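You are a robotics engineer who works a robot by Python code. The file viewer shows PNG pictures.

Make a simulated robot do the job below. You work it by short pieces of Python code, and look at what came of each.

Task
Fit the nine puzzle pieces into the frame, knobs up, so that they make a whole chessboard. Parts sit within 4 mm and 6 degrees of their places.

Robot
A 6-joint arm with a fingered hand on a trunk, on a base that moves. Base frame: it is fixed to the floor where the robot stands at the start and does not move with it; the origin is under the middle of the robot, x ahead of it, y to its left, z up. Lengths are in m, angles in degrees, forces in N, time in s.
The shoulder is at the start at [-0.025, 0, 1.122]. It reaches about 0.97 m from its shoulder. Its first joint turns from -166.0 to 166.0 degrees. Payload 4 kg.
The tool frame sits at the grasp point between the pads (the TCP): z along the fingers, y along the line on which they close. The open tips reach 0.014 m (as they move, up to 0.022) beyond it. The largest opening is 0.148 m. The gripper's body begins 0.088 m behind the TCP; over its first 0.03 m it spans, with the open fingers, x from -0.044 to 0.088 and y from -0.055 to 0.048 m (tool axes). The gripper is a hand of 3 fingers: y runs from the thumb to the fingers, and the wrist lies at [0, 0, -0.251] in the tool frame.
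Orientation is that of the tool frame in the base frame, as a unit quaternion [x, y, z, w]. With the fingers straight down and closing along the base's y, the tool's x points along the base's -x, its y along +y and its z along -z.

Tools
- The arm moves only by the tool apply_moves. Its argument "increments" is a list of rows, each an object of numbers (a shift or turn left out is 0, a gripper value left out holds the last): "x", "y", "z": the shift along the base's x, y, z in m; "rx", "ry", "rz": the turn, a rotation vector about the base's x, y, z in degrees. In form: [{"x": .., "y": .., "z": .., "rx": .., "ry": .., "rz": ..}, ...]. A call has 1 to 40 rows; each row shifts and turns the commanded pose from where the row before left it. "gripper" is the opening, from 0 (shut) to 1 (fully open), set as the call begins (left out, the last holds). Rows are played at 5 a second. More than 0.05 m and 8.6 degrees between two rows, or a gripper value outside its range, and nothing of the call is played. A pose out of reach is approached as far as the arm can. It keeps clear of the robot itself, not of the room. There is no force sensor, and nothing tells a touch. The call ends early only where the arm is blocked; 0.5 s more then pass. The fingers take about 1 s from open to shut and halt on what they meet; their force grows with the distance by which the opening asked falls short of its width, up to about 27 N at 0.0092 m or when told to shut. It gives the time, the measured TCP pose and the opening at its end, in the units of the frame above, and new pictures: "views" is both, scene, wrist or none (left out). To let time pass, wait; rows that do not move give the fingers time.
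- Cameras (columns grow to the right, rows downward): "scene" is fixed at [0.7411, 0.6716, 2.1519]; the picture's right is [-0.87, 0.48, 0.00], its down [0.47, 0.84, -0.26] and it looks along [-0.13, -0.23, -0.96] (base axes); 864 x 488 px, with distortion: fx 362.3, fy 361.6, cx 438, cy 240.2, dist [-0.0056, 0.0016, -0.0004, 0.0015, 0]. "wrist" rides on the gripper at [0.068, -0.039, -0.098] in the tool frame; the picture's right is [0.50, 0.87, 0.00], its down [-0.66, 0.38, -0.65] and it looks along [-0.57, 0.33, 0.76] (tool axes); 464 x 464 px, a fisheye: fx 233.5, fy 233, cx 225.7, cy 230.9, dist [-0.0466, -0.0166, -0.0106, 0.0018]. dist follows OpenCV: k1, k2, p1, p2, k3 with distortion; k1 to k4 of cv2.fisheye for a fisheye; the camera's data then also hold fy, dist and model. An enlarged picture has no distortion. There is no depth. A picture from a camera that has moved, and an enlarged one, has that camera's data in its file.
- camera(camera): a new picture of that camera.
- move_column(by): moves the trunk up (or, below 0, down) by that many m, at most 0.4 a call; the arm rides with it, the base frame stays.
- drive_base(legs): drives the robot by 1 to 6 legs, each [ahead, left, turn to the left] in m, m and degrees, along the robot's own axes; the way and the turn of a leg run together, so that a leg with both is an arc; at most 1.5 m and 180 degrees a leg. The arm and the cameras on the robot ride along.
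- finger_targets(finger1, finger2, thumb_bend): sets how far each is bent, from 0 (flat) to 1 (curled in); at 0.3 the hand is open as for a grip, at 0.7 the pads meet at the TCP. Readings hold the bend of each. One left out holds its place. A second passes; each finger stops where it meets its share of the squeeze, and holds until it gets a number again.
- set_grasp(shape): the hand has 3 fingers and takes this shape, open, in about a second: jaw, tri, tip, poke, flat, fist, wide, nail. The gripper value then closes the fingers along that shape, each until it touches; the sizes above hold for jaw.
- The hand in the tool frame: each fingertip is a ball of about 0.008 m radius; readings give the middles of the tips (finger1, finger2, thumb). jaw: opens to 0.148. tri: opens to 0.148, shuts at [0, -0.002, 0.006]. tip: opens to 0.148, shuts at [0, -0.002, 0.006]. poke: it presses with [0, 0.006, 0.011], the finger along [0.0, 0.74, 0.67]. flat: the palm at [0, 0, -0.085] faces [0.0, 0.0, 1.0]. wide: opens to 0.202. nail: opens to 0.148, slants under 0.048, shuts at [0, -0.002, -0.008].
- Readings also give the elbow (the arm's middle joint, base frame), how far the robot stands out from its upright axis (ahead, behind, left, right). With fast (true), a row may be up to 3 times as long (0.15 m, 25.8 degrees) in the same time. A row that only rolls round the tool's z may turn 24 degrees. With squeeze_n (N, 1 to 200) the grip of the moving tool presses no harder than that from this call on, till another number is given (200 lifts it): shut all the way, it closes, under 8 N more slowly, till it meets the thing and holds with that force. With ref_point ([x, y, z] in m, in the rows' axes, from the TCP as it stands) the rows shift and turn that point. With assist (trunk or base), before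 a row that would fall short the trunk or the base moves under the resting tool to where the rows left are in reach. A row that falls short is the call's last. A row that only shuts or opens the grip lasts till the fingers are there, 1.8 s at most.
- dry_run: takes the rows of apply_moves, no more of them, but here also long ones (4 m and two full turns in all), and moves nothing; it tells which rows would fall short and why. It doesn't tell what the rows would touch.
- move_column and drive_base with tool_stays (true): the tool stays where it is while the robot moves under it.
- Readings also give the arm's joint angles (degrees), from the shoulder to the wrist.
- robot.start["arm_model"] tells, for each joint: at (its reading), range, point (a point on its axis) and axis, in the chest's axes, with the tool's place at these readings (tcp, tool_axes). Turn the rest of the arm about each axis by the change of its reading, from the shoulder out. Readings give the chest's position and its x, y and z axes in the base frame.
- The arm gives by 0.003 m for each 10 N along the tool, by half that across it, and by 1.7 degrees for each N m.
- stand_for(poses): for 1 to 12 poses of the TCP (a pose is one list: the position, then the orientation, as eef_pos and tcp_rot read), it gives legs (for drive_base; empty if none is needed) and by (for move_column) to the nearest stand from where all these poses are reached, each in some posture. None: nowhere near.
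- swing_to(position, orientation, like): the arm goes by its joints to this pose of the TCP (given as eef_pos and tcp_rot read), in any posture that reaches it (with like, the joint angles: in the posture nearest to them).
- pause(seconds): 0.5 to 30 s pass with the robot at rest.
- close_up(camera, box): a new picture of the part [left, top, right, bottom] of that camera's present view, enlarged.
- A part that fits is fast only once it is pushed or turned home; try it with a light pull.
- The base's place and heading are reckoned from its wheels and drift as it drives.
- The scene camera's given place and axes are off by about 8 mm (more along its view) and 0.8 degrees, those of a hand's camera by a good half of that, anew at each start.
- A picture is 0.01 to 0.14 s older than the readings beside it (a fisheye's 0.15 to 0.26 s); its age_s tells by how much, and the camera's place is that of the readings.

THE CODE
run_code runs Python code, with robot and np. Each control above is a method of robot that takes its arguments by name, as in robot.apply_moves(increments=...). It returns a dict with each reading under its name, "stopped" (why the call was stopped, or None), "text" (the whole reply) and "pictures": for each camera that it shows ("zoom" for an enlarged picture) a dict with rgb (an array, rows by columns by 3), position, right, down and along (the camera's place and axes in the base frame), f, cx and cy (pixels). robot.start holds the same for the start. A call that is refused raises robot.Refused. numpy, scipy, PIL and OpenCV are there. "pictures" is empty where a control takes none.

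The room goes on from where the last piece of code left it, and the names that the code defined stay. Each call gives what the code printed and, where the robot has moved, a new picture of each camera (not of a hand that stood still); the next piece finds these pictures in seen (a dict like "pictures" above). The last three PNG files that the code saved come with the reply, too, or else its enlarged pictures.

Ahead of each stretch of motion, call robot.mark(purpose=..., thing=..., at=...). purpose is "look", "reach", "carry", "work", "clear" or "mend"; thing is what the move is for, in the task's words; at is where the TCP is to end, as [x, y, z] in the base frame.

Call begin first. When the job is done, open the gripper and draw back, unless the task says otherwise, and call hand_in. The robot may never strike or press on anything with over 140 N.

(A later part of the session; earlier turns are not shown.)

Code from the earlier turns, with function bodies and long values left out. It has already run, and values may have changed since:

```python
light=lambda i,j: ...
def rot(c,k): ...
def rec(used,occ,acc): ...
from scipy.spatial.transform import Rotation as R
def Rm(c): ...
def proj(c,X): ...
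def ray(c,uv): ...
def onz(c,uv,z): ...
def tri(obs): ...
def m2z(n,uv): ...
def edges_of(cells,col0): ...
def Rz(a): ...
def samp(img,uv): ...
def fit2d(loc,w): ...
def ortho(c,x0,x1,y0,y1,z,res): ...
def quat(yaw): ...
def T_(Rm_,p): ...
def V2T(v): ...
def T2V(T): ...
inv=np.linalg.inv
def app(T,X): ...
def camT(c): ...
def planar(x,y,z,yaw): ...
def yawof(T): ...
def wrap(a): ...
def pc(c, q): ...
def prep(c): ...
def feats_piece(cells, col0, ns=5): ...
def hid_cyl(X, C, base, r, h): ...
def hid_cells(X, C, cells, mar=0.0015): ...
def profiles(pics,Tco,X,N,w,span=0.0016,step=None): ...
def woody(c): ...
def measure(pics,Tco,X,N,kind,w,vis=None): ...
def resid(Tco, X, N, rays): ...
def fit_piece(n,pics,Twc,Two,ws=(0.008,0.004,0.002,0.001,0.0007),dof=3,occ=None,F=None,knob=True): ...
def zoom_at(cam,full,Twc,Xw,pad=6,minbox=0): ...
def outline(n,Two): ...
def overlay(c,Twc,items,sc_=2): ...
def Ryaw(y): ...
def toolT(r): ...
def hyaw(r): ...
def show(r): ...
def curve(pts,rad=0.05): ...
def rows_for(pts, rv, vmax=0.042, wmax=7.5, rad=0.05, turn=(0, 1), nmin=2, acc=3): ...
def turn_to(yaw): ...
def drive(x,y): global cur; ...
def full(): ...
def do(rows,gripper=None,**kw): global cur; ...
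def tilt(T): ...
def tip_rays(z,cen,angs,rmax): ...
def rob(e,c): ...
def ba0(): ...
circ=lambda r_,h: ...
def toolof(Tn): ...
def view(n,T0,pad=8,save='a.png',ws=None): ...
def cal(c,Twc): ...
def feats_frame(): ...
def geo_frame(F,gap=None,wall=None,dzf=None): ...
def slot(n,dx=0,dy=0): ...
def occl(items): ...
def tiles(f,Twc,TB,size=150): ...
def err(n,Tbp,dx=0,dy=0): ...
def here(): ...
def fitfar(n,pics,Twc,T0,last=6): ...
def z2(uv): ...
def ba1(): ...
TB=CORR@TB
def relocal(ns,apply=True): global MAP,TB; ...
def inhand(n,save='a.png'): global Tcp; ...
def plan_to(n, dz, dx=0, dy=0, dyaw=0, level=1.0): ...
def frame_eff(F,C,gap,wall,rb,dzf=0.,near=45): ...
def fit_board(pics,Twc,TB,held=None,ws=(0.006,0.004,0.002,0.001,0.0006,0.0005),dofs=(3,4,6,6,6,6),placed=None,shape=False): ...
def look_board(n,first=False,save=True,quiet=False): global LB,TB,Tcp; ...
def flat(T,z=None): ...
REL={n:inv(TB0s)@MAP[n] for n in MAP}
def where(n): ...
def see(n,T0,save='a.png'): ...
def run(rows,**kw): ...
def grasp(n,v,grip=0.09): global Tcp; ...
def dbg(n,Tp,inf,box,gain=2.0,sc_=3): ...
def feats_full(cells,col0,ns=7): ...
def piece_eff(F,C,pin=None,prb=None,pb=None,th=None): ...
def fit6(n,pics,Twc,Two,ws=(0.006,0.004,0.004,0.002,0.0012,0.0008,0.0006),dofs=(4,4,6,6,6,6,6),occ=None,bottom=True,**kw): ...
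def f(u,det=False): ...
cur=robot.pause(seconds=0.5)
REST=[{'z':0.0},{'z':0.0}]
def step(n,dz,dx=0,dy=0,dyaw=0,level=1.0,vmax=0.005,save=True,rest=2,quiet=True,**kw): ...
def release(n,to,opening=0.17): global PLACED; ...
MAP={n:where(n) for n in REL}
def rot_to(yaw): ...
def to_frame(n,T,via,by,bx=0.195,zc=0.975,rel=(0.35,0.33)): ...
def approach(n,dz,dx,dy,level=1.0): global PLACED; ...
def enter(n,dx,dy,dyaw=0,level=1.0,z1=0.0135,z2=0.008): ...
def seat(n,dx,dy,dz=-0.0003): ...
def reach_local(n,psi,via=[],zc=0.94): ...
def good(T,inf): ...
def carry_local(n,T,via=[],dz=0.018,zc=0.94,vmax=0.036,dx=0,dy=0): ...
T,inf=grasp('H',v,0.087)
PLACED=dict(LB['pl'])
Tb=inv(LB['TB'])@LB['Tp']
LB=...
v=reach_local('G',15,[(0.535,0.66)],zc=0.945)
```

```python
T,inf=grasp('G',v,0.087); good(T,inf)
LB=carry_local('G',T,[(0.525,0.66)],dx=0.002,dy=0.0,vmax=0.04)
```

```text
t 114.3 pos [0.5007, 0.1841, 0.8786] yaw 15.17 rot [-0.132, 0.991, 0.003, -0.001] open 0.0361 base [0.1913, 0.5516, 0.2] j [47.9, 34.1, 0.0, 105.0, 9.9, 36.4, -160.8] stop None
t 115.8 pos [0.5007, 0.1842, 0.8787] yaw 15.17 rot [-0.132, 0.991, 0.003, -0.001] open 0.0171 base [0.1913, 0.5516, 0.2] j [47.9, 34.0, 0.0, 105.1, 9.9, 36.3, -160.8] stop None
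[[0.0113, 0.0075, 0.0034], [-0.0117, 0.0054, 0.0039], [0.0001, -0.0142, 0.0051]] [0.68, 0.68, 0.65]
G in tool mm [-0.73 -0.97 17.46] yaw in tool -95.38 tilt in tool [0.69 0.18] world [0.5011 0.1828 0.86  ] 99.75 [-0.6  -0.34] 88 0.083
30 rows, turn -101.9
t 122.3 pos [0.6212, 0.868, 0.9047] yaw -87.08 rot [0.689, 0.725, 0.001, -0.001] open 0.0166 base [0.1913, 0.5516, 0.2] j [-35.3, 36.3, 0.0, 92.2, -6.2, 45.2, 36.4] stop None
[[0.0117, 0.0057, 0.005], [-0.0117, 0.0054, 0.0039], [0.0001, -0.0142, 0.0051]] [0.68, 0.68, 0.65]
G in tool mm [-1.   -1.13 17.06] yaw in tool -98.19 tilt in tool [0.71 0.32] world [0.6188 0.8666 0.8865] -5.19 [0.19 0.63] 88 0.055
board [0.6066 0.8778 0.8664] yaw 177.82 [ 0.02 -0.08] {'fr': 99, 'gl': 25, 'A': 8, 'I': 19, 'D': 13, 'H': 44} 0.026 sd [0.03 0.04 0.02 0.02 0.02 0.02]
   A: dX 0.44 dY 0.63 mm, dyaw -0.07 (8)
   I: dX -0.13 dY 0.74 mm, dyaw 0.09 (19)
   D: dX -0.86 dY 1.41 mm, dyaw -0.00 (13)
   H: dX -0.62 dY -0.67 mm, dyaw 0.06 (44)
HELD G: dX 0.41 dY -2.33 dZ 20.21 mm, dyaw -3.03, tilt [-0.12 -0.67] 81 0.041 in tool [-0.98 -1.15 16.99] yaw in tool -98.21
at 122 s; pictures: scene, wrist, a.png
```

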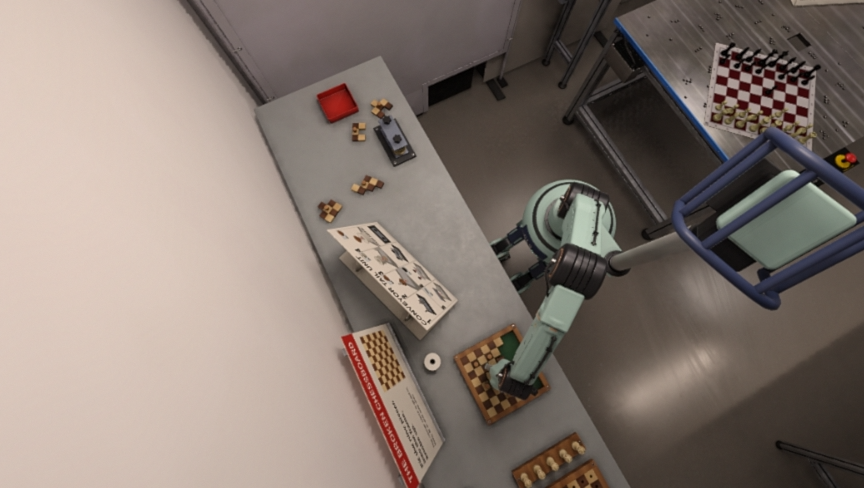

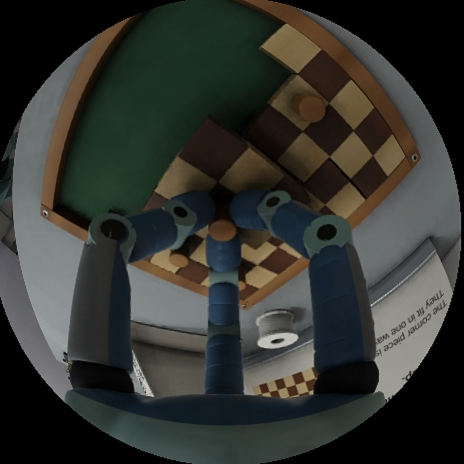

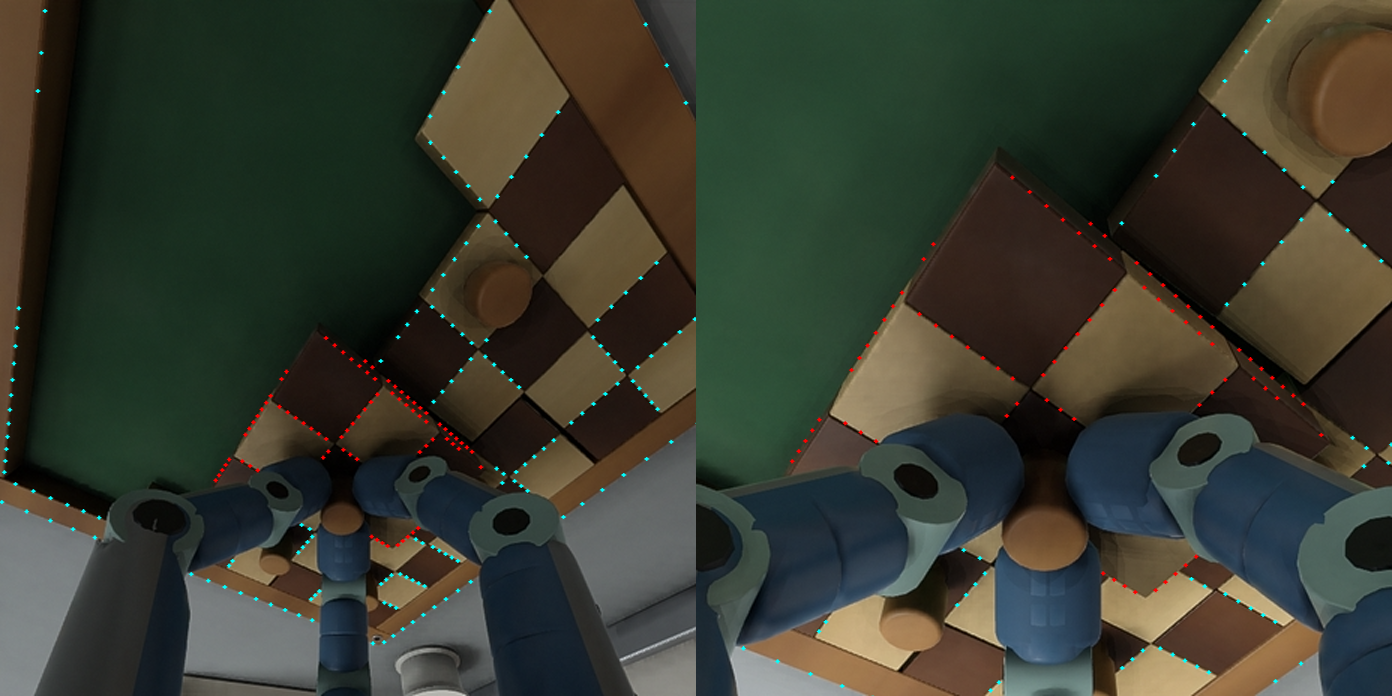

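```python
LB=enter('G',0.002,0.0,level=0,z1=0.0145,z2=0.008)
Tb=inv(LB['TB'])@LB['Tp']
if Tb[2,3]<0.0095 and np.abs(tilt(Tb)).max()<2: LB=seat('G',-0.0014,0.0009)
```

```text
cmd mm [-1.73 -2.2  -5.71] deg [ 0.   -0.    3.03]
t 124.2 pos [0.6177, 0.8643, 0.8916] yaw -84.00 rot [0.669, 0.743, 0.001, 0.0] open 0.0166 base [0.1913, 0.5516, 0.2] j [-35.2, 37.1, 0.0, 93.3, -6.5, 43.2, 33.6] stop None
board [0.6058 0.8781 0.8678] yaw 177.77 [-0.12 -0.04] {'fr': 95, 'gl': 25, 'A': 12, 'I': 17, 'D': 13, 'H': 44} 0.023 sd [0.04 0.04 0.02 0.02 0.02 0.02]
   A: dX 0.43 dY 0.63 mm, dyaw 0.03 (12)
   I: dX -0.12 dY 0.71 mm, dyaw 0.08 (17)
   D: dX -0.79 dY 1.44 mm, dyaw -0.19 (13)
   H: dX -0.66 dY -0.68 mm, dyaw 0.09 (44)
HELD G: dX 3.67 dY 0.43 dZ 7.02 mm, dyaw -0.11, tilt [-0.05 -0.94] 47 0.035 in tool [-1.   -1.21 16.93] yaw in tool -98.29
cmd mm [ 5.06 -0.66 -7.31] deg [ 0.   -0.    0.11]
t 125.3 pos [0.6218, 0.8624, 0.8843] yaw -84.00 rot [0.669, 0.743, 0.001, 0.0] open 0.0165 base [0.1913, 0.5516, 0.2] j [-34.7, 38.2, 0.0, 92.5, -6.4, 42.9, 33.1] stop None
board [0.6063 0.8772 0.8656] yaw 177.76 [ 0.1  -0.05] {'fr': 92, 'gl': 25, 'A': 16, 'I': 19, 'D': 15, 'H': 41} 0.023 sd [0.04 0.04 0.02 0.02 0.02 0.02]
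   A: dX -0.25 dY 0.55 mm, dyaw -0.29 (16)
   I: dX -0.15 dY 0.71 mm, dyaw 0.09 (19)
   D: dX -0.77 dY 1.45 mm, dyaw -0.09 (15)
   H: dX -0.68 dY -0.67 mm, dyaw 0.05 (41)
HELD G: dX -1.22 dY 0.98 dZ 0.59 mm, dyaw -0.16, tilt [ 0.06 -0.25] 53 0.034 in tool [-0.93 -1.33 17.02] yaw in tool -98.33
at 125 s; pictures: scene, wrist, a.png
```

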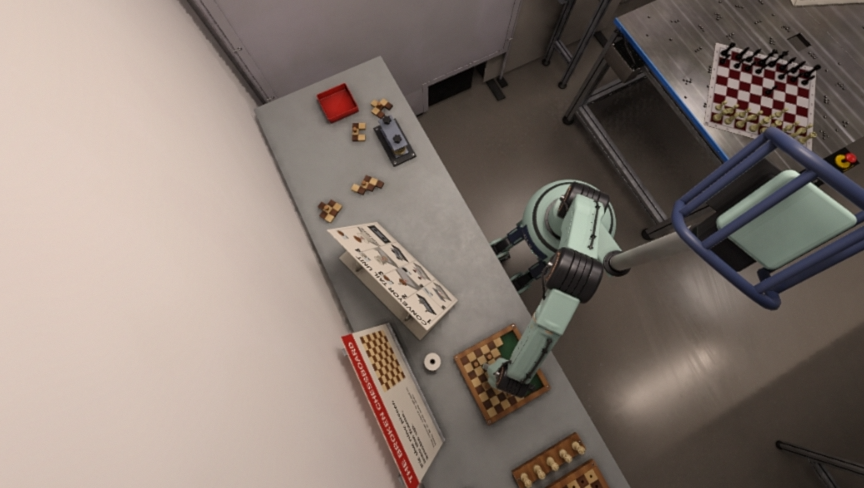

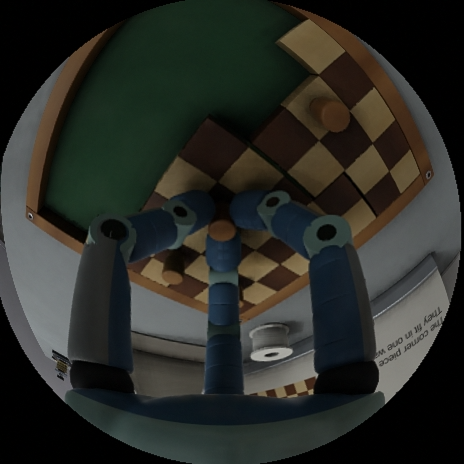

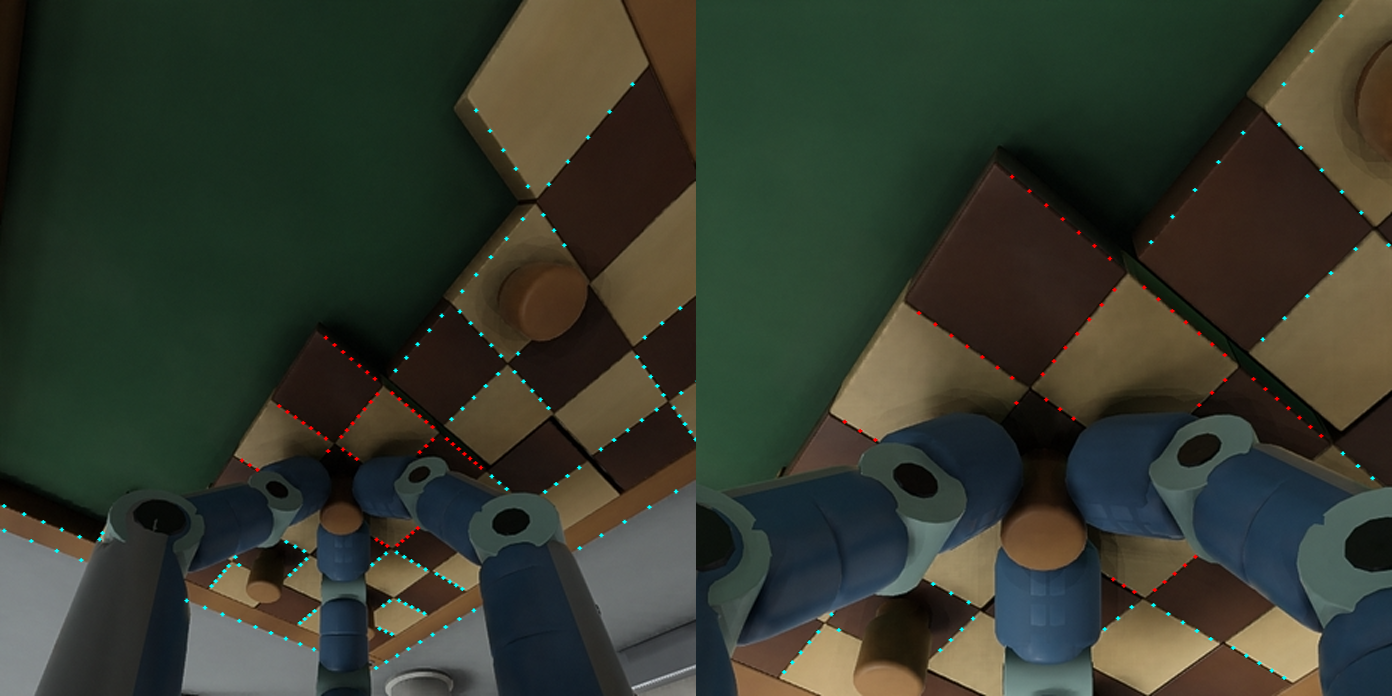

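```python
def leave_to(n,psi,rel,stand,zc=1.005,via=[]):
    global MAP
    g=where(n)[:3,3]; p0=np.array(cur['eef_pos']); b=cur['robot x, y, heading']
    robot.mark(purpose='reach',thing='puzzle piece %s'%n,at=[float(g[0]),float(g[1]),0.878])
    run(rows_for([p0,p0+[0,0,0.065]]+via+[[b[0]+rel[0],b[1]+rel[1],zc]],rot_to(psi),rad=0.035,turn=(0.18,1),vmax=0.045,wmax=8))
    drive(*stand); MAP={m:where(m) for m in REL}
release('G',np.array(cur['eef_pos'])+[0,0,0.05],0.17)
leave_to('F',-80,(0.37,-0.05),(0.213,0.10),via=[[0.55,0.68,0.99]])
relocal('EDF'.replace('D','C'))
```

```text
t 126.5 pos [0.6218, 0.8623, 0.8838] yaw -84.00 rot [0.669, 0.743, 0.001, 0.0] open 0.0243 base [0.1913, 0.5516, 0.2] j [-34.7, 38.3, 0.0, 92.5, -6.4, 42.9, 33.2] stop None
board [0.6064 0.8773 0.8663] yaw 177.74 [ 0.11 -0.05] {'fr': 90, 'gl': 25, 'A': 20, 'I': 20, 'D': 13, 'H': 52} 0.023 sd [0.04 0.04 0.02 0.02 0.02 0.02]
HELD G: dX -1.42 dY 1.06 dZ -0.21 mm, dyaw -0.11, tilt [ 0.09 -0.13] 48 0.033 in tool [-0.81 -1.07 16.76] yaw in tool -98.29
t 129.6 pos [0.5625, 0.5038, 1.0042] yaw -79.77 rot [0.641, 0.767, 0.002, -0.001] open 0.0248 base [0.1912, 0.5516, 0.2] j [7.4, 6.8, 0.0, 121.1, 1.8, 44.3, -18.8] stop None
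t 134.1 pos [0.5829, 0.0615, 1.0044] yaw -80.02 rot [0.643, 0.766, 0.002, -0.001] open 0.0248 base [0.2116, 0.1081, -0.2] j [7.4, 6.8, 0.0, 121.1, 1.7, 44.3, -18.7] stop None
E off mm [0. 0. 0.] dyaw 0.00 5 9.9
C off mm [ 2.4  4.4 -0.7] dyaw -0.25 132 0.046
F off mm [0. 0. 0.] dyaw 0.00 9 9.9
at 134 s; pictures: scene, wrist, 673_zoom.png, 674_zoom.png, 675_zoom.png
```

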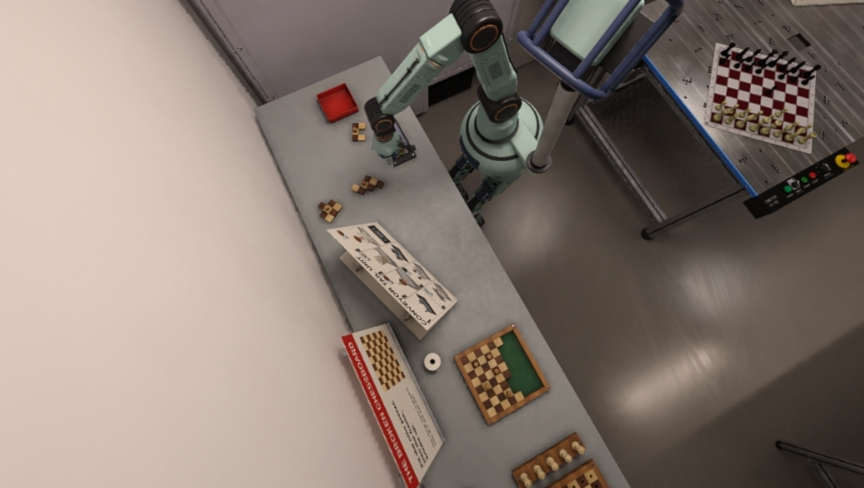

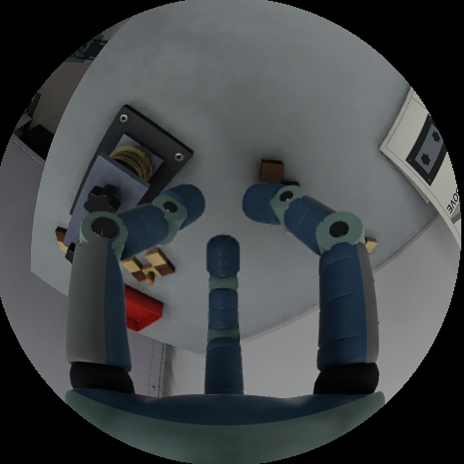

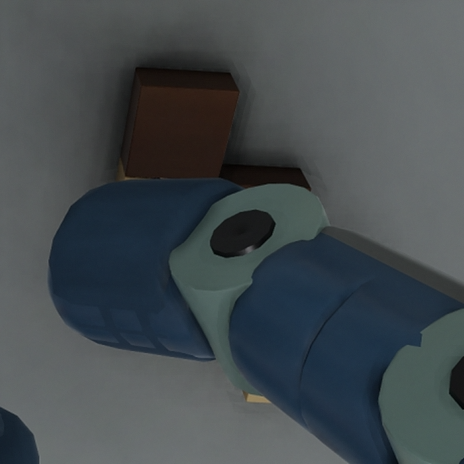

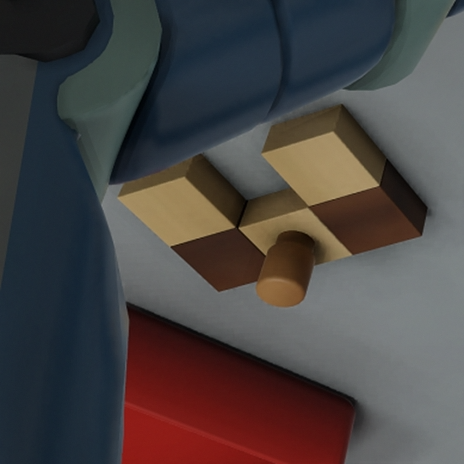

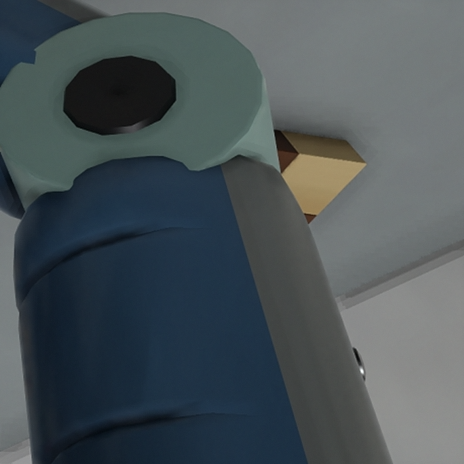

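```python
def reach_far(n,psi,back=0.03):
    g=MAP[n][:3,3]; p0=np.array(cur['eef_pos']); u=(g-p0)*[1,1,0]; u/=np.linalg.norm(u)
    run(rows_for([p0,[g[0]-back*u[0],g[1]-back*u[1],0.975],[g[0],g[1],0.912]],rot_to(psi),rad=0.06,vmax=0.042)+REST[:1],gripper=0.24)
    return see(n,MAP[n])
print(MAP['F'][:3,3]); v=reach_far('F',-80)
```

```text
[0.8649 0.0618 0.86  ]
t 136.8 pos [0.8663, 0.062, 0.9123] yaw -80.02 rot [0.643, 0.766, 0.0, 0.0] open 0.036 base [0.2116, 0.1078, -0.2] j [3.9, 54.3, 0.0, 51.3, 0.5, 66.7, -14.3] stop None
F [0.867  0.0601 0.86  ] yaw 119.03 tilt [-0.39 -0.35] 131 0.048 in tool mm [-1.06  1.28 50.5 ] off map [ 2.1 -1.7 -0.1]
at 137 s; pictures: scene, wrist, a.png
```

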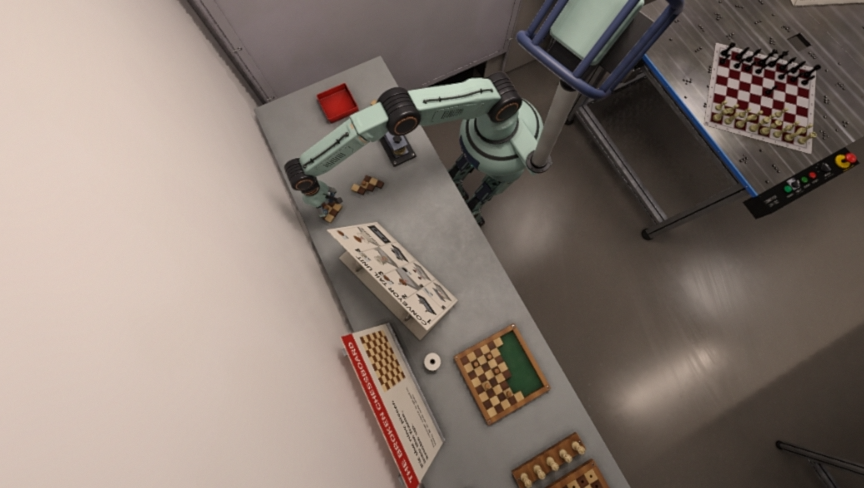

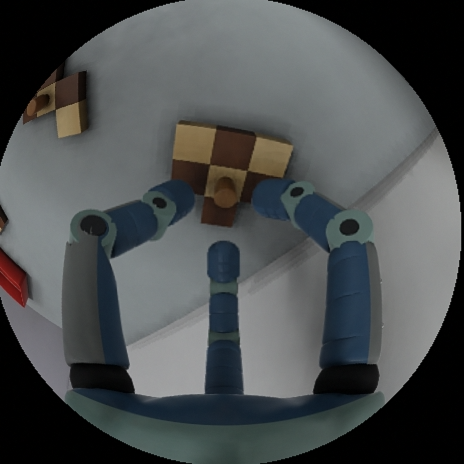

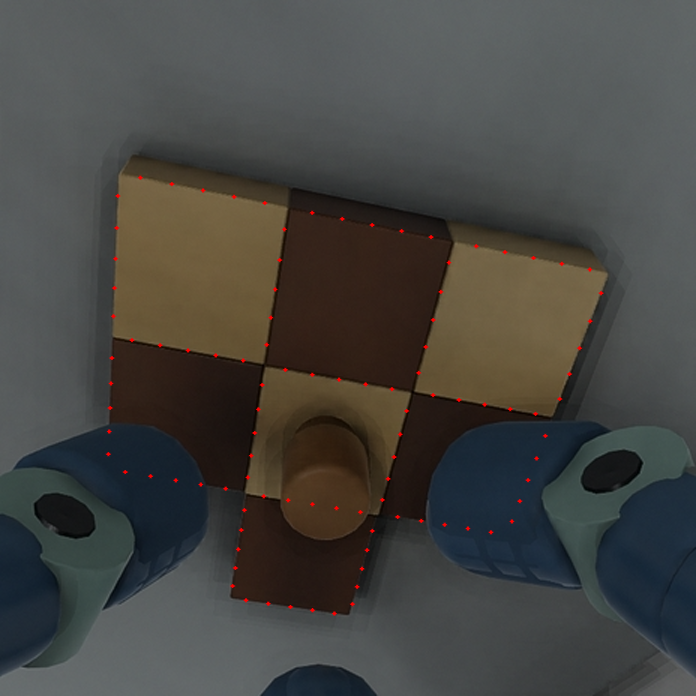

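```python
T,inf=grasp('F',v,0.087); good(T,inf)
LB=to_frame('F',T,[(0.60,0.08)],0.49)
```

```text
t 137.9 pos [0.8667, 0.061, 0.8794] yaw -80.02 rot [0.643, 0.766, 0.0, 0.0] open 0.036 base [0.2116, 0.1078, -0.2] j [3.9, 56.9, 0.0, 51.4, 0.6, 63.9, -14.4] stop None
t 139.2 pos [0.8668, 0.0609, 0.8797] yaw -80.02 rot [0.643, 0.766, 0.0, 0.0] open 0.0144 base [0.2116, 0.1078, -0.2] j [3.9, 56.9, 0.0, 51.5, 0.6, 63.8, -14.4] stop None
[[0.0122, 0.0067, 0.0047], [-0.0118, 0.0068, 0.0049], [0.0, -0.0135, 0.0048]] [0.68, 0.68, 0.66]
F in tool mm [-0.46 -0.15 18.18] yaw in tool 17.84 tilt in tool [ 0.2  -0.17] world [0.8663 0.0605 0.8608] 117.79 [-0.19  0.14] 93 0.051
23 rows, turn 60.0
t 144.3 pos [0.5627, 0.4364, 0.9748] yaw -19.92 rot [0.173, 0.985, 0.0, 0.0] open 0.0136 base [0.2116, 0.1078, -0.2] j [-42.7, 23.5, 0.0, 103.0, -7.2, 48.0, -23.0] stop None
F in tool mm [-1.02 -0.14 18.6 ] yaw in tool 16.29 tilt in tool [2.18 0.61] world [0.5604 0.4359 0.9565] 176.34 [-1.86  1.39] 85 0.034
t 148.4 pos [0.5463, 0.8021, 0.9763] yaw -20.15 rot [0.175, 0.985, 0.001, 0.0] open 0.0141 base [0.1961, 0.4782, -0.4] j [-42.7, 23.4, 0.0, 103.1, -7.1, 47.9, -23.0] stop None
[[0.0122, 0.0067, 0.0047], [-0.0123, 0.0074, 0.0048], [0.0, -0.0135, 0.0048]] [0.67, 0.67, 0.66]
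F in tool mm [-1.22  0.41 18.69] yaw in tool 15.62 tilt in tool [ 2.62 -1.94] world [0.5485 0.8025 0.9559] 175.40 [-3.13 -0.94] 89 0.038
board [0.6142 0.8748 0.8662] yaw 177.31 [0.16 0.  ] {'fr': 107, 'gl': 10, 'A': 0, 'I': 12, 'D': 16, 'H': 6, 'G': 2} 0.02 sd [0.03 0.04 0.02 0.07 0.04 0.03]
   A: dX -0.32 dY 0.52 mm, dyaw -0.37 (0)
   I: dX -0.14 dY 0.75 mm, dyaw -0.00 (12)
   D: dX -0.57 dY 1.46 mm, dyaw 0.02 (16)
   H: dX -0.49 dY -0.56 mm, dyaw 0.10 (6)
   G: dX -1.42 dY 1.05 mm, dyaw -0.14 (2)
HELD F: dX -2.55 dY 10.28 dZ 89.53 mm, dyaw -1.95, tilt [3.21 1.03] 90 0.032 in tool [-1.24  0.43 18.71] yaw in tool 15.59
at 148 s; pictures: scene, wrist, a.png
```

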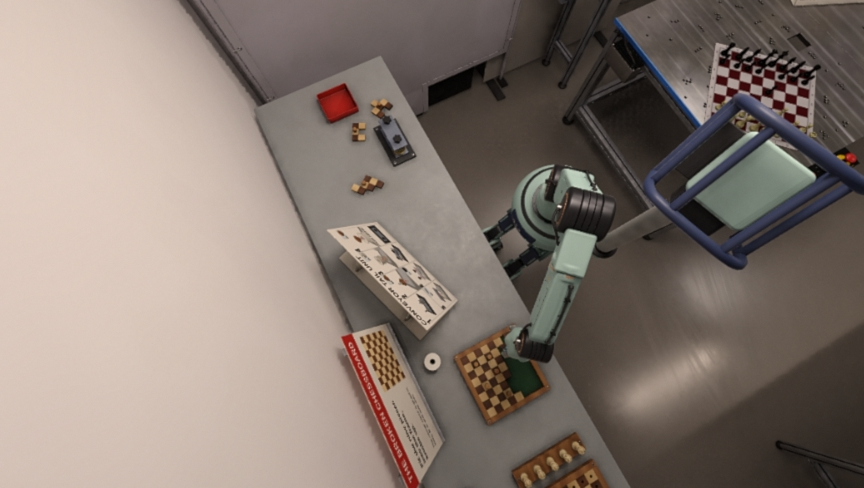

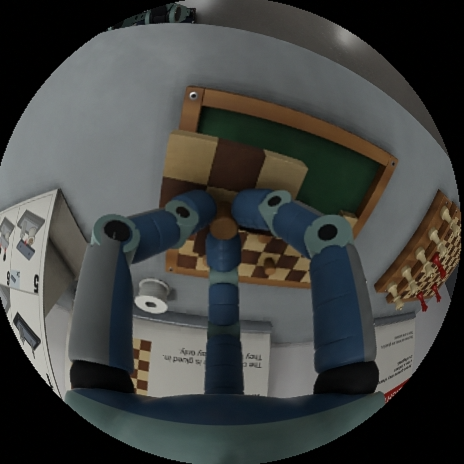

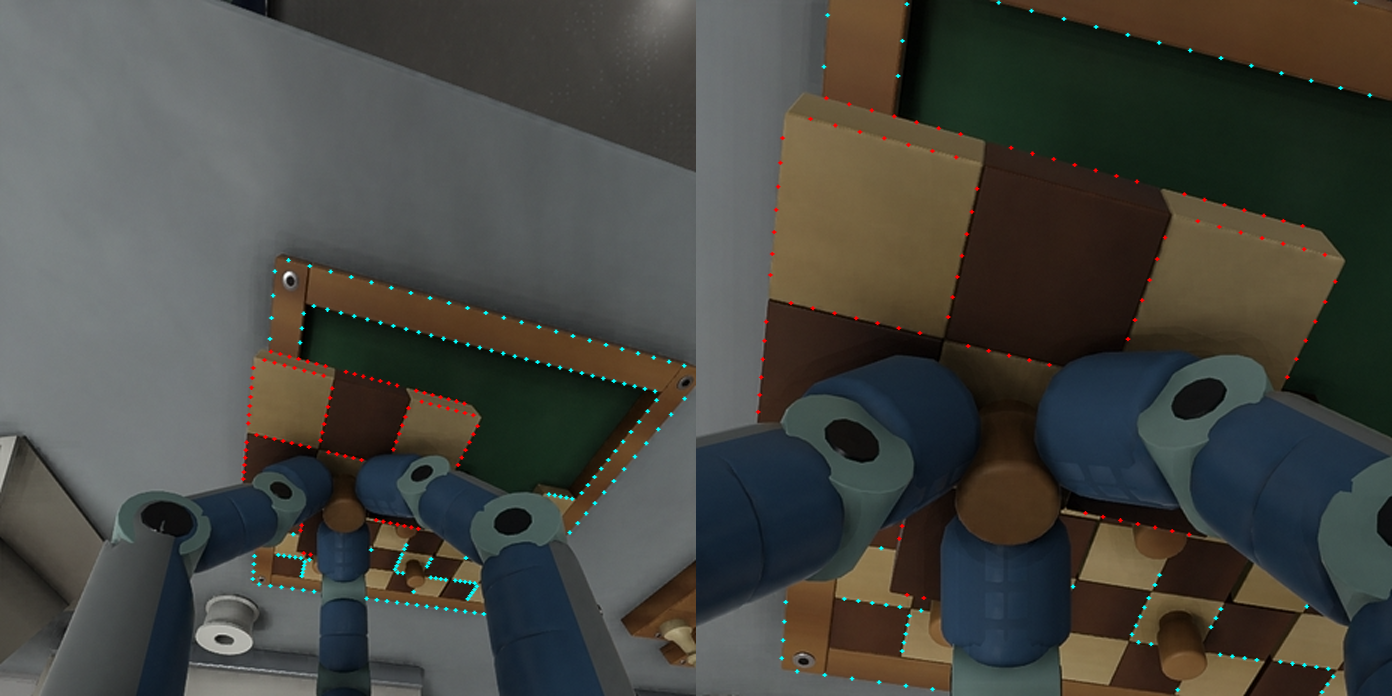

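```python
keep=dict(PLACED)
d,rv=plan_to('F',0.016,-0.00015,-0.002,0,0.85); print(d*1000,rv)
run(rows_for([np.zeros(3),d+[0,0,0.035],d],rv,vmax=0.018,rad=0.015,turn=(0,0.7),acc=3)+REST)
LB=look_board('F')
```

```text
[ -1.1256  12.6107 -73.4847] [-0.7919  2.7559  1.9203]
t 150.4 pos [0.5463, 0.8155, 0.9016] yaw -18.67 rot [0.162, 0.987, -0.01, -0.02] open 0.0145 base [0.1962, 0.4784, -0.4] j [-42.6, 32.7, 0.0, 101.4, -6.3, 42.6, -24.7] stop None
board [0.6132 0.8736 0.8655] yaw 177.34 [ 0.01 -0.09] {'fr': 102, 'gl': 14, 'A': 20, 'I': 24, 'D': 14, 'H': 15, 'G': 44} 0.022 sd [0.03 0.04 0.02 0.04 0.03 0.02]
   A: dX -0.26 dY 0.70 mm, dyaw -0.48 (20)
   I: dX -0.14 dY 0.88 mm, dyaw -0.06 (24)
   D: dX -0.51 dY 1.55 mm, dyaw -0.02 (14)
   H: dX -0.58 dY -0.65 mm, dyaw 0.03 (15)
   G: dX -1.30 dY 0.94 mm, dyaw -0.32 (44)
HELD F: dX 0.25 dY -2.57 dZ 16.86 mm, dyaw 0.70, tilt [ 0.42 -2.71] 84 0.024 in tool [-1.24  0.04 18.34] yaw in tool 16.72
at 150 s; pictures: scene, wrist, a.png
```

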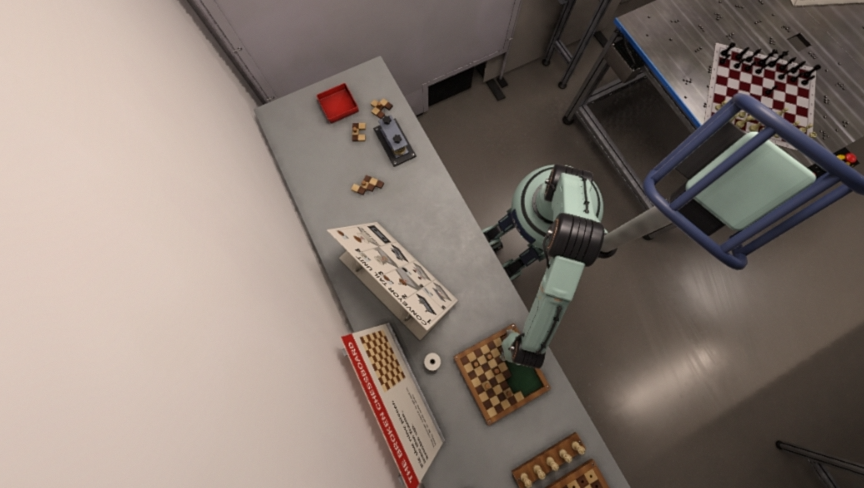

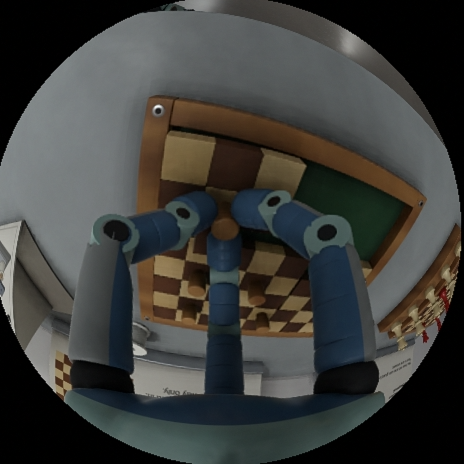

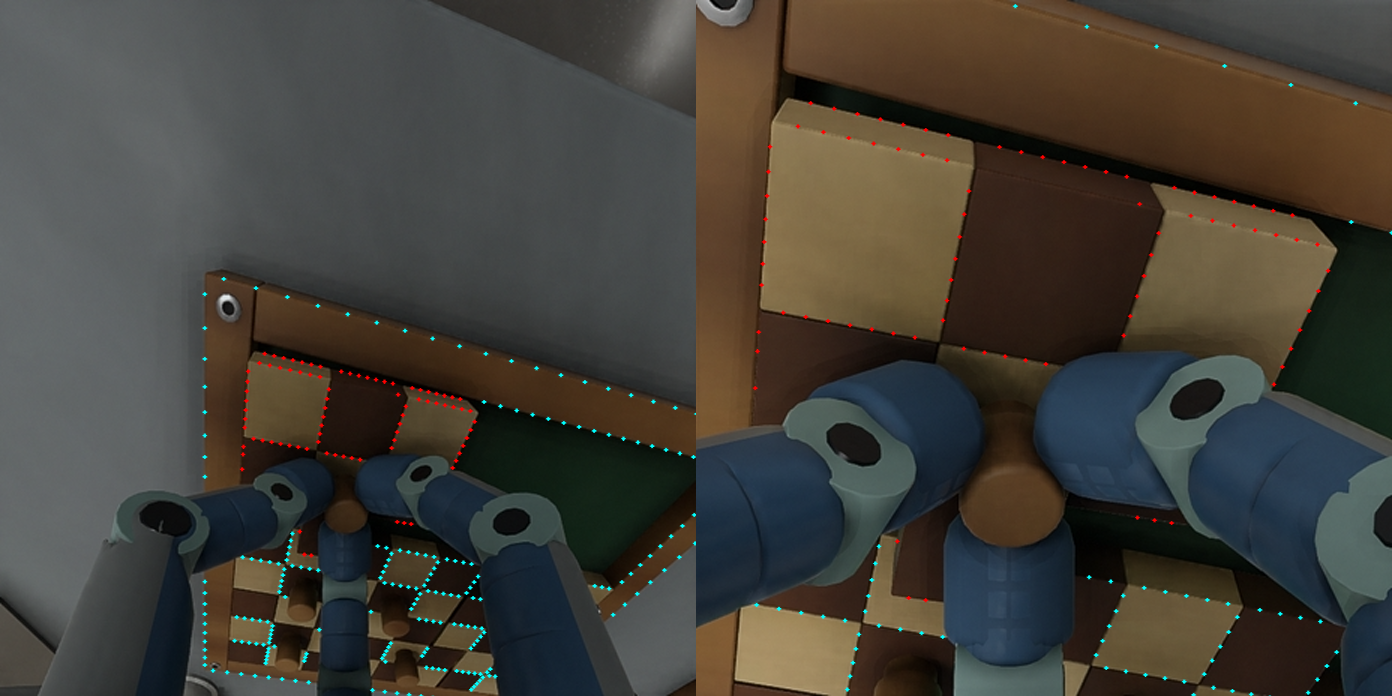

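```python
PLACED=dict(LB['pl'])
LB=step('F',0.0143,-0.0002,-0.002,level=0)
```

```text
cmd mm [ 0.43 -0.58 -2.56] deg [ 0.    0.   -0.69]
t 151.5 pos [0.5456, 0.8142, 0.8989] yaw -19.14 rot [0.166, 0.986, -0.008, -0.023] open 0.0144 base [0.1962, 0.4784, -0.4] j [-42.2, 33.0, 0.0, 101.4, -5.6, 42.3, -25.1] stop None
board [0.6137 0.8733 0.868 ] yaw 177.39 [ 0.03 -0.01] {'fr': 103, 'gl': 12, 'A': 17, 'I': 24, 'D': 13, 'H': 14, 'G': 42} 0.022 sd [0.03 0.03 0.02 0.04 0.03 0.02]
HELD F: dX 0.39 dY -1.35 dZ 13.62 mm, dyaw -1.22, tilt [-1.04 -1.16] 88 0.023 in tool [-0.92  0.01 18.45] yaw in tool 15.23
at 151 s; pictures: scene, wrist, a.png
```

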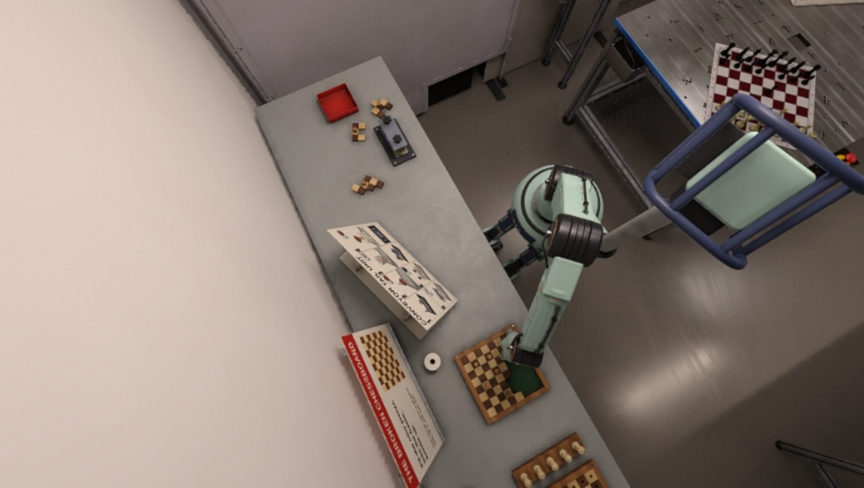

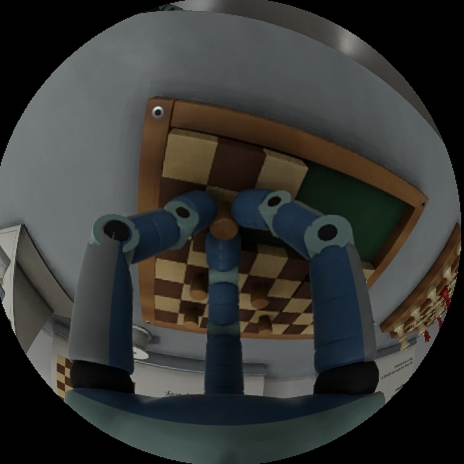

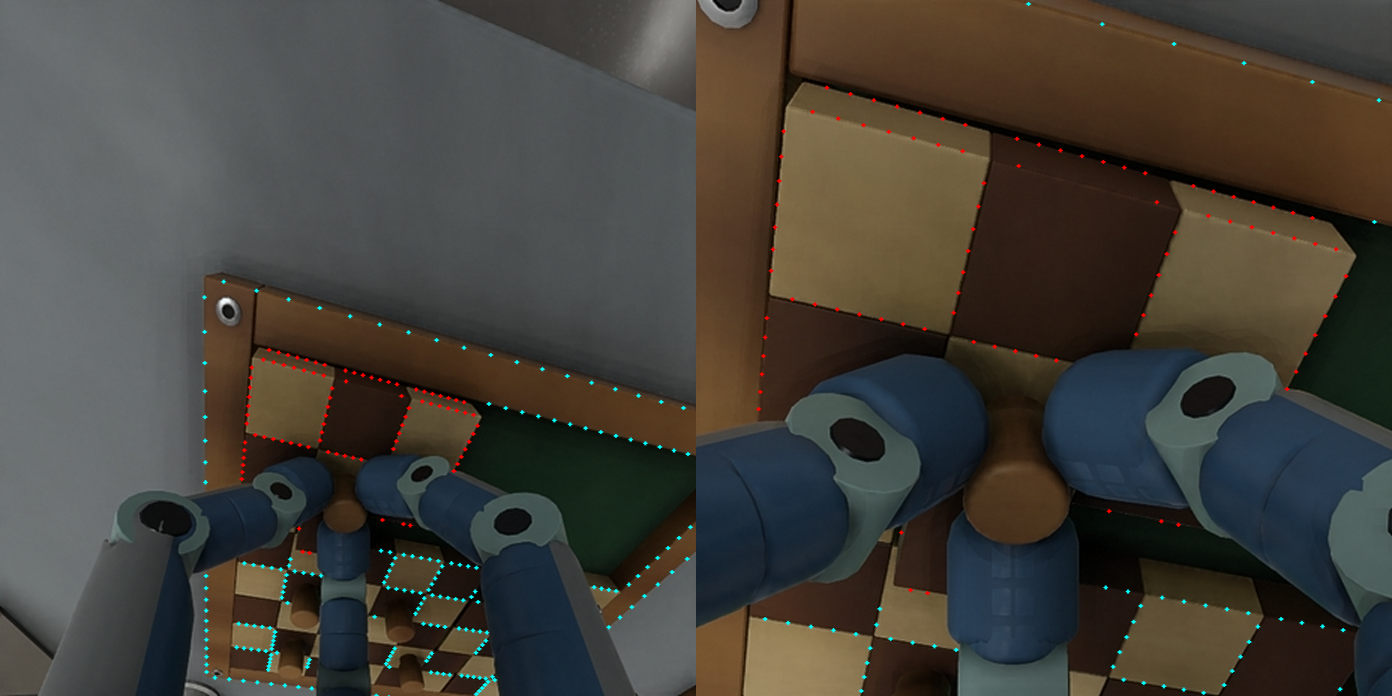

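```python
def plan_t(n,dz,dx,dy,tx,ty):
    Tp=LB['Tp']; Tt=toolof(LB['Tn']); s=slot(n,dx,dy); s[2,3]=dz; s[:3,:3]=R.from_rotvec(np.radians([-ty,tx,0])).as_matrix()@s[:3,:3]; want=LB['TB']@s
    Rr=want[:3,:3]@Tp[:3,:3].T; d=want[:3,3]+Rr@(Tt[:3,3]-Tp[:3,3])-Tt[:3,3]
    return d,R.from_matrix(Rr).as_rotvec(degrees=True)
def mk(d,rv): return dict(zip(('x','y','z','rx','ry','rz'),map(float,np.r_[d,rv])))
d,rv=plan_t('F',0.0118,-0.0009,-0.002,2.5,-0.8); print(d*1000,rv)
dl=d*[1,1,0]; dzv=d*[0,0,1]
do([mk(dl*0.5,rv*0.35),mk(dl*0.5,rv*0.35),mk(dzv*0.4,rv*0.3),mk(dzv*0.6,rv*0)]+REST)
LB=look_board('F',quiet=True,bottom=False)
```

```text
[ 0.1684  0.517  -1.8498] [ 0.187  -3.5319  1.2408]
t 153.1 pos [0.5481, 0.8143, 0.897] yaw -17.60 rot [0.153, 0.988, -0.005, 0.007] open 0.0148 base [0.1962, 0.4784, -0.4] j [-43.5, 32.2, 0.0, 103.7, -10.1, 38.8, -21.7] stop None
board [0.6148 0.8735 0.8662] yaw 177.26 [-0.02 -0.01] {'fr': 109, 'gl': 15, 'A': 19, 'I': 25, 'D': 14, 'H': 15, 'G': 43} 0.028 sd [0.03 0.03 0.02 0.04 0.03 0.02]
HELD F: dX -1.51 dY -2.22 dZ 11.35 mm, dyaw 0.84, tilt [ 2.81 -1.56] 72 0.039 in tool [-1.07 -0.06 18.6 ] yaw in tool 15.88
at 153 s; pictures: scene, wrist, a.png
```

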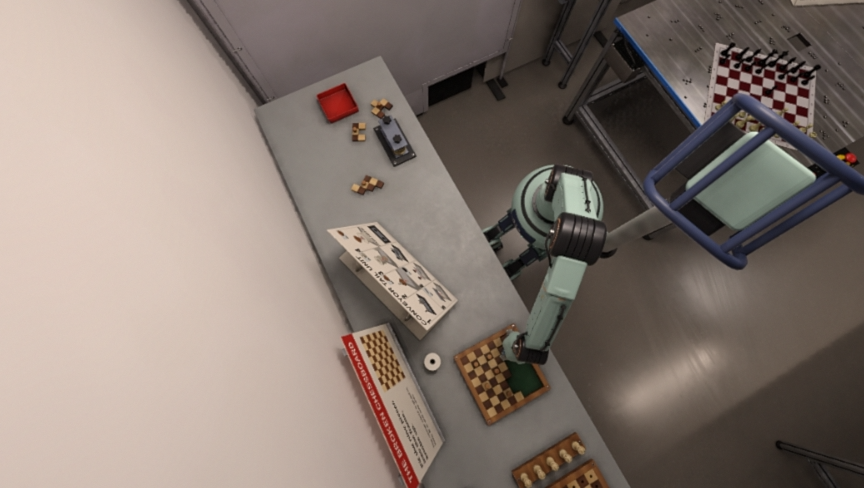

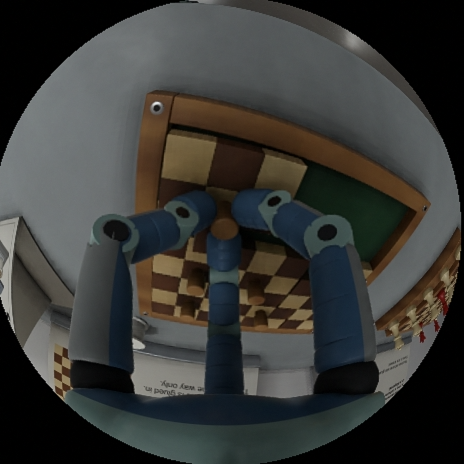

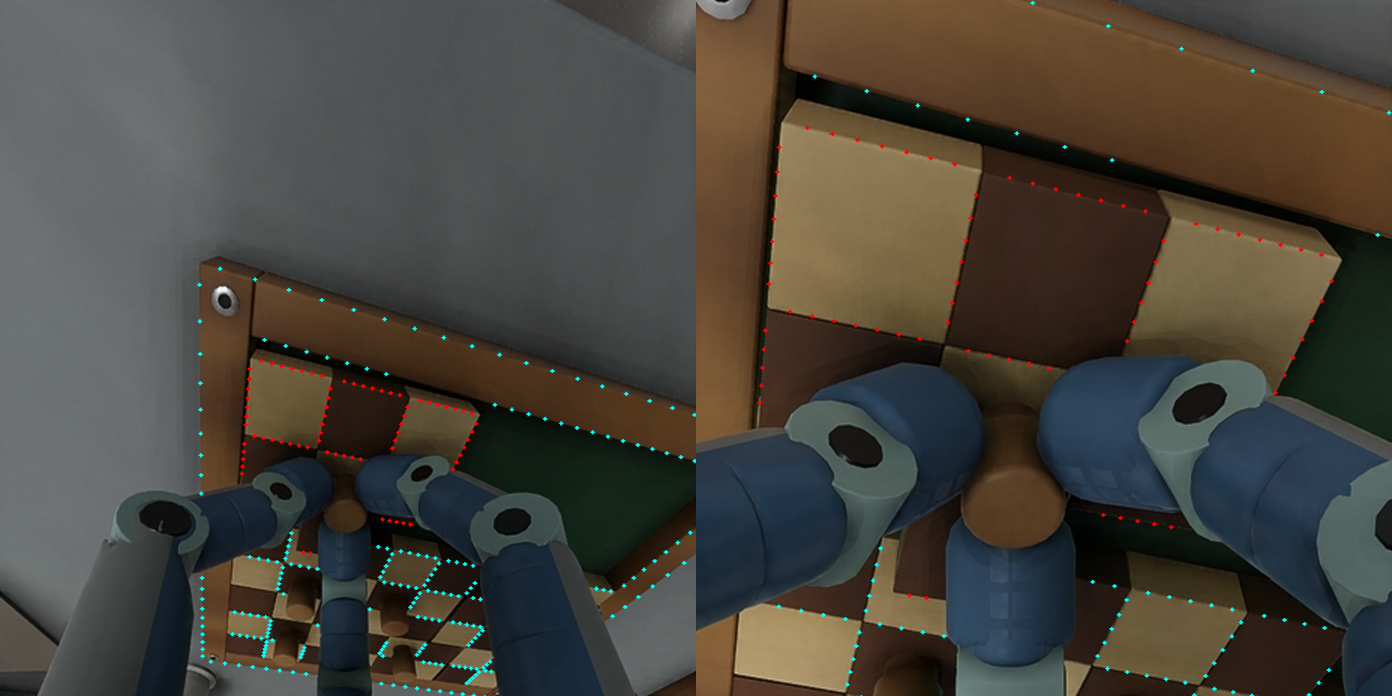

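```python
d1,r1=plan_t('F',0.0113,0.0012,-0.002,2.8,-1.5); d2,r2=plan_t('F',0.006,0.0008,-0.0018,0.8,-1.0)
e,er=d2-d1,r2-r1; print(d1*1000,r1,e*1000,er)
do([mk(d1*0.6,r1*0.6),mk(d1*0.4,r1*0.4),mk(e*0.2,er*0.1),mk(e*0.3,er*0.3),mk(e*0.3,er*0.3),mk(e*0.2,er*0.3)]+REST)
LB=look_board('F',bottom=False)
```

```text
[-2.7181 -0.1041 -0.0468] [ 0.0965 -0.0122 -0.799 ] [ 1.0324 -0.4106 -5.2624] [ 0.5813  1.9778 -0.015 ]
t 154.8 pos [0.5452, 0.8141, 0.8924] yaw -18.53 rot [0.161, 0.987, -0.002, -0.011] open 0.0148 base [0.1962, 0.4784, -0.4] j [-42.5, 33.0, 0.0, 102.9, -6.8, 39.6, -24.3] stop None
board [0.6145 0.8738 0.866 ] yaw 177.31 [0.02 0.01] {'fr': 102, 'gl': 13, 'A': 19, 'I': 24, 'D': 14, 'H': 15, 'G': 43} 0.023 sd [0.03 0.03 0.02 0.04 0.03 0.02]
   A: dX -0.23 dY 0.73 mm, dyaw -0.53 (19)
   I: dX -0.09 dY 0.87 mm, dyaw -0.06 (24)
   D: dX -0.50 dY 1.56 mm, dyaw -0.03 (14)
   H: dX -0.43 dY -0.55 mm, dyaw 0.16 (15)
   G: dX -1.23 dY 1.07 mm, dyaw -0.32 (43)
HELD F: dX 0.47 dY -1.98 dZ 7.44 mm, dyaw -0.22, tilt [ 0.36 -1.55] 69 0.044 in tool [-0.95 -0.3  18.41] yaw in tool 15.71
at 155 s; pictures: scene, wrist, a.png
```

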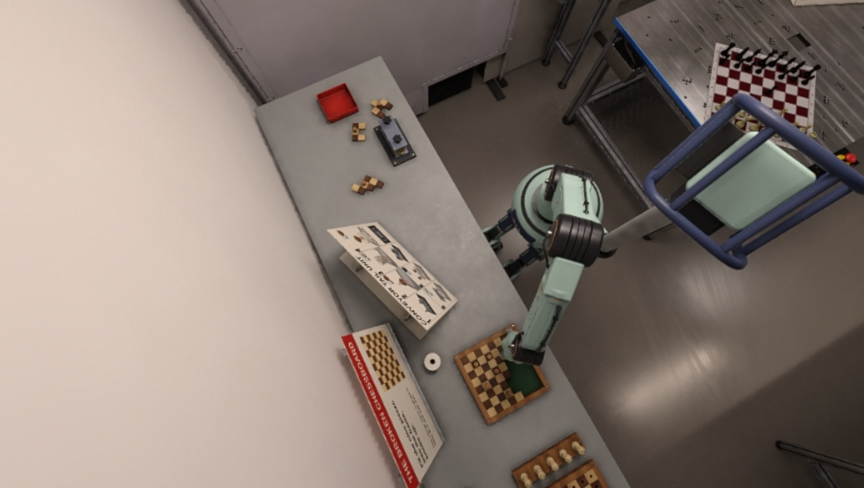

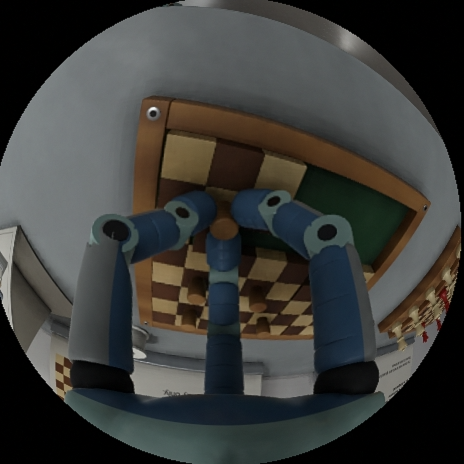

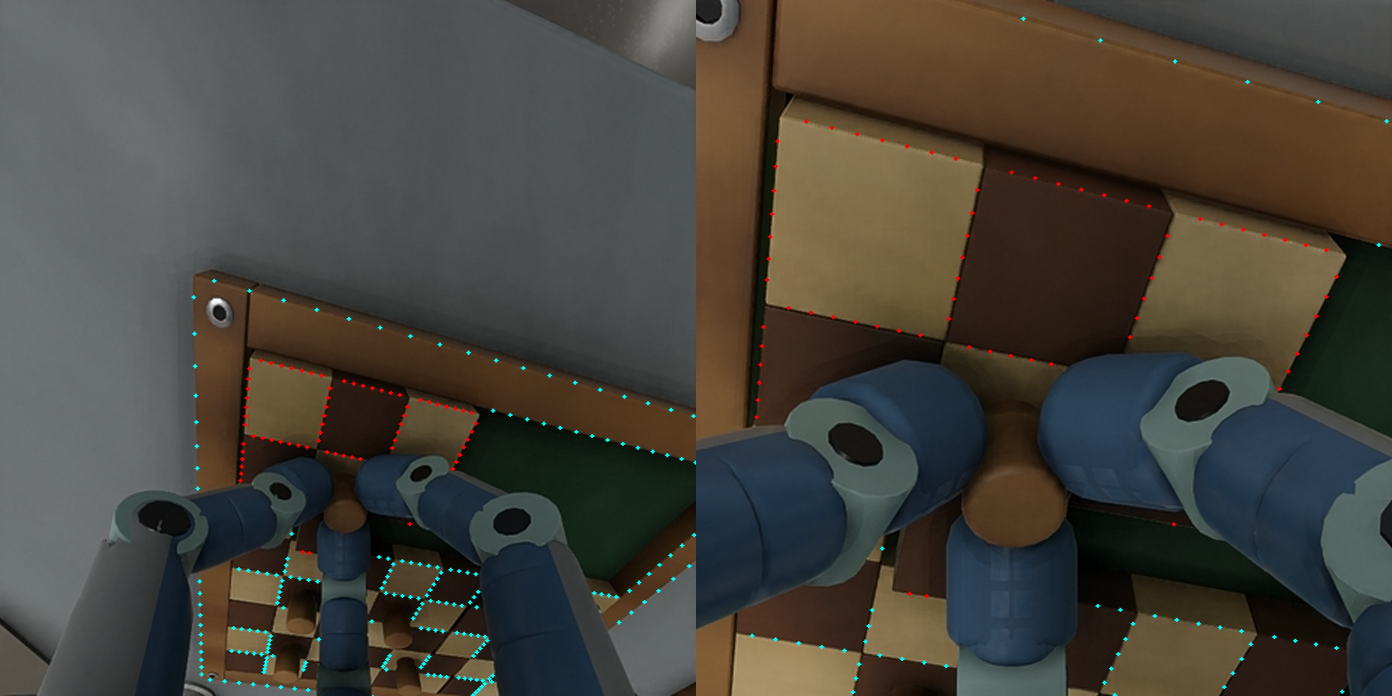

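```python
LB=seat('F',0.0005,0.0009)
```

```text
cmd mm [-0.17 -2.88 -7.74] deg [0.   0.   0.22]
t 156.0 pos [0.5458, 0.8125, 0.8845] yaw -18.53 rot [0.161, 0.987, -0.002, -0.011] open 0.0151 base [0.1962, 0.4784, -0.4] j [-42.2, 33.5, 0.0, 103.4, -6.9, 38.5, -24.4] stop None
board [0.6141 0.8735 0.8665] yaw 177.35 [-0.03  0.03] {'fr': 99, 'gl': 11, 'A': 21, 'I': 24, 'D': 14, 'H': 12, 'G': 40} 0.025 sd [0.03 0.03 0.02 0.04 0.03 0.02]
   A: dX -0.24 dY 0.73 mm, dyaw -0.51 (21)
   I: dX -0.06 dY 0.88 mm, dyaw -0.06 (24)
   D: dX -0.64 dY 1.57 mm, dyaw 0.16 (14)
   H: dX -0.46 dY -0.56 mm, dyaw 0.21 (12)
   G: dX -1.28 dY 1.03 mm, dyaw -0.34 (40)
HELD F: dX 1.54 dY 0.89 dZ 1.42 mm, dyaw -0.33, tilt [ 0.64 -0.82] 68 0.072 in tool [-0.42 -0.17 16.8 ] yaw in tool 15.60
at 156 s; pictures: scene, wrist, a.png
```

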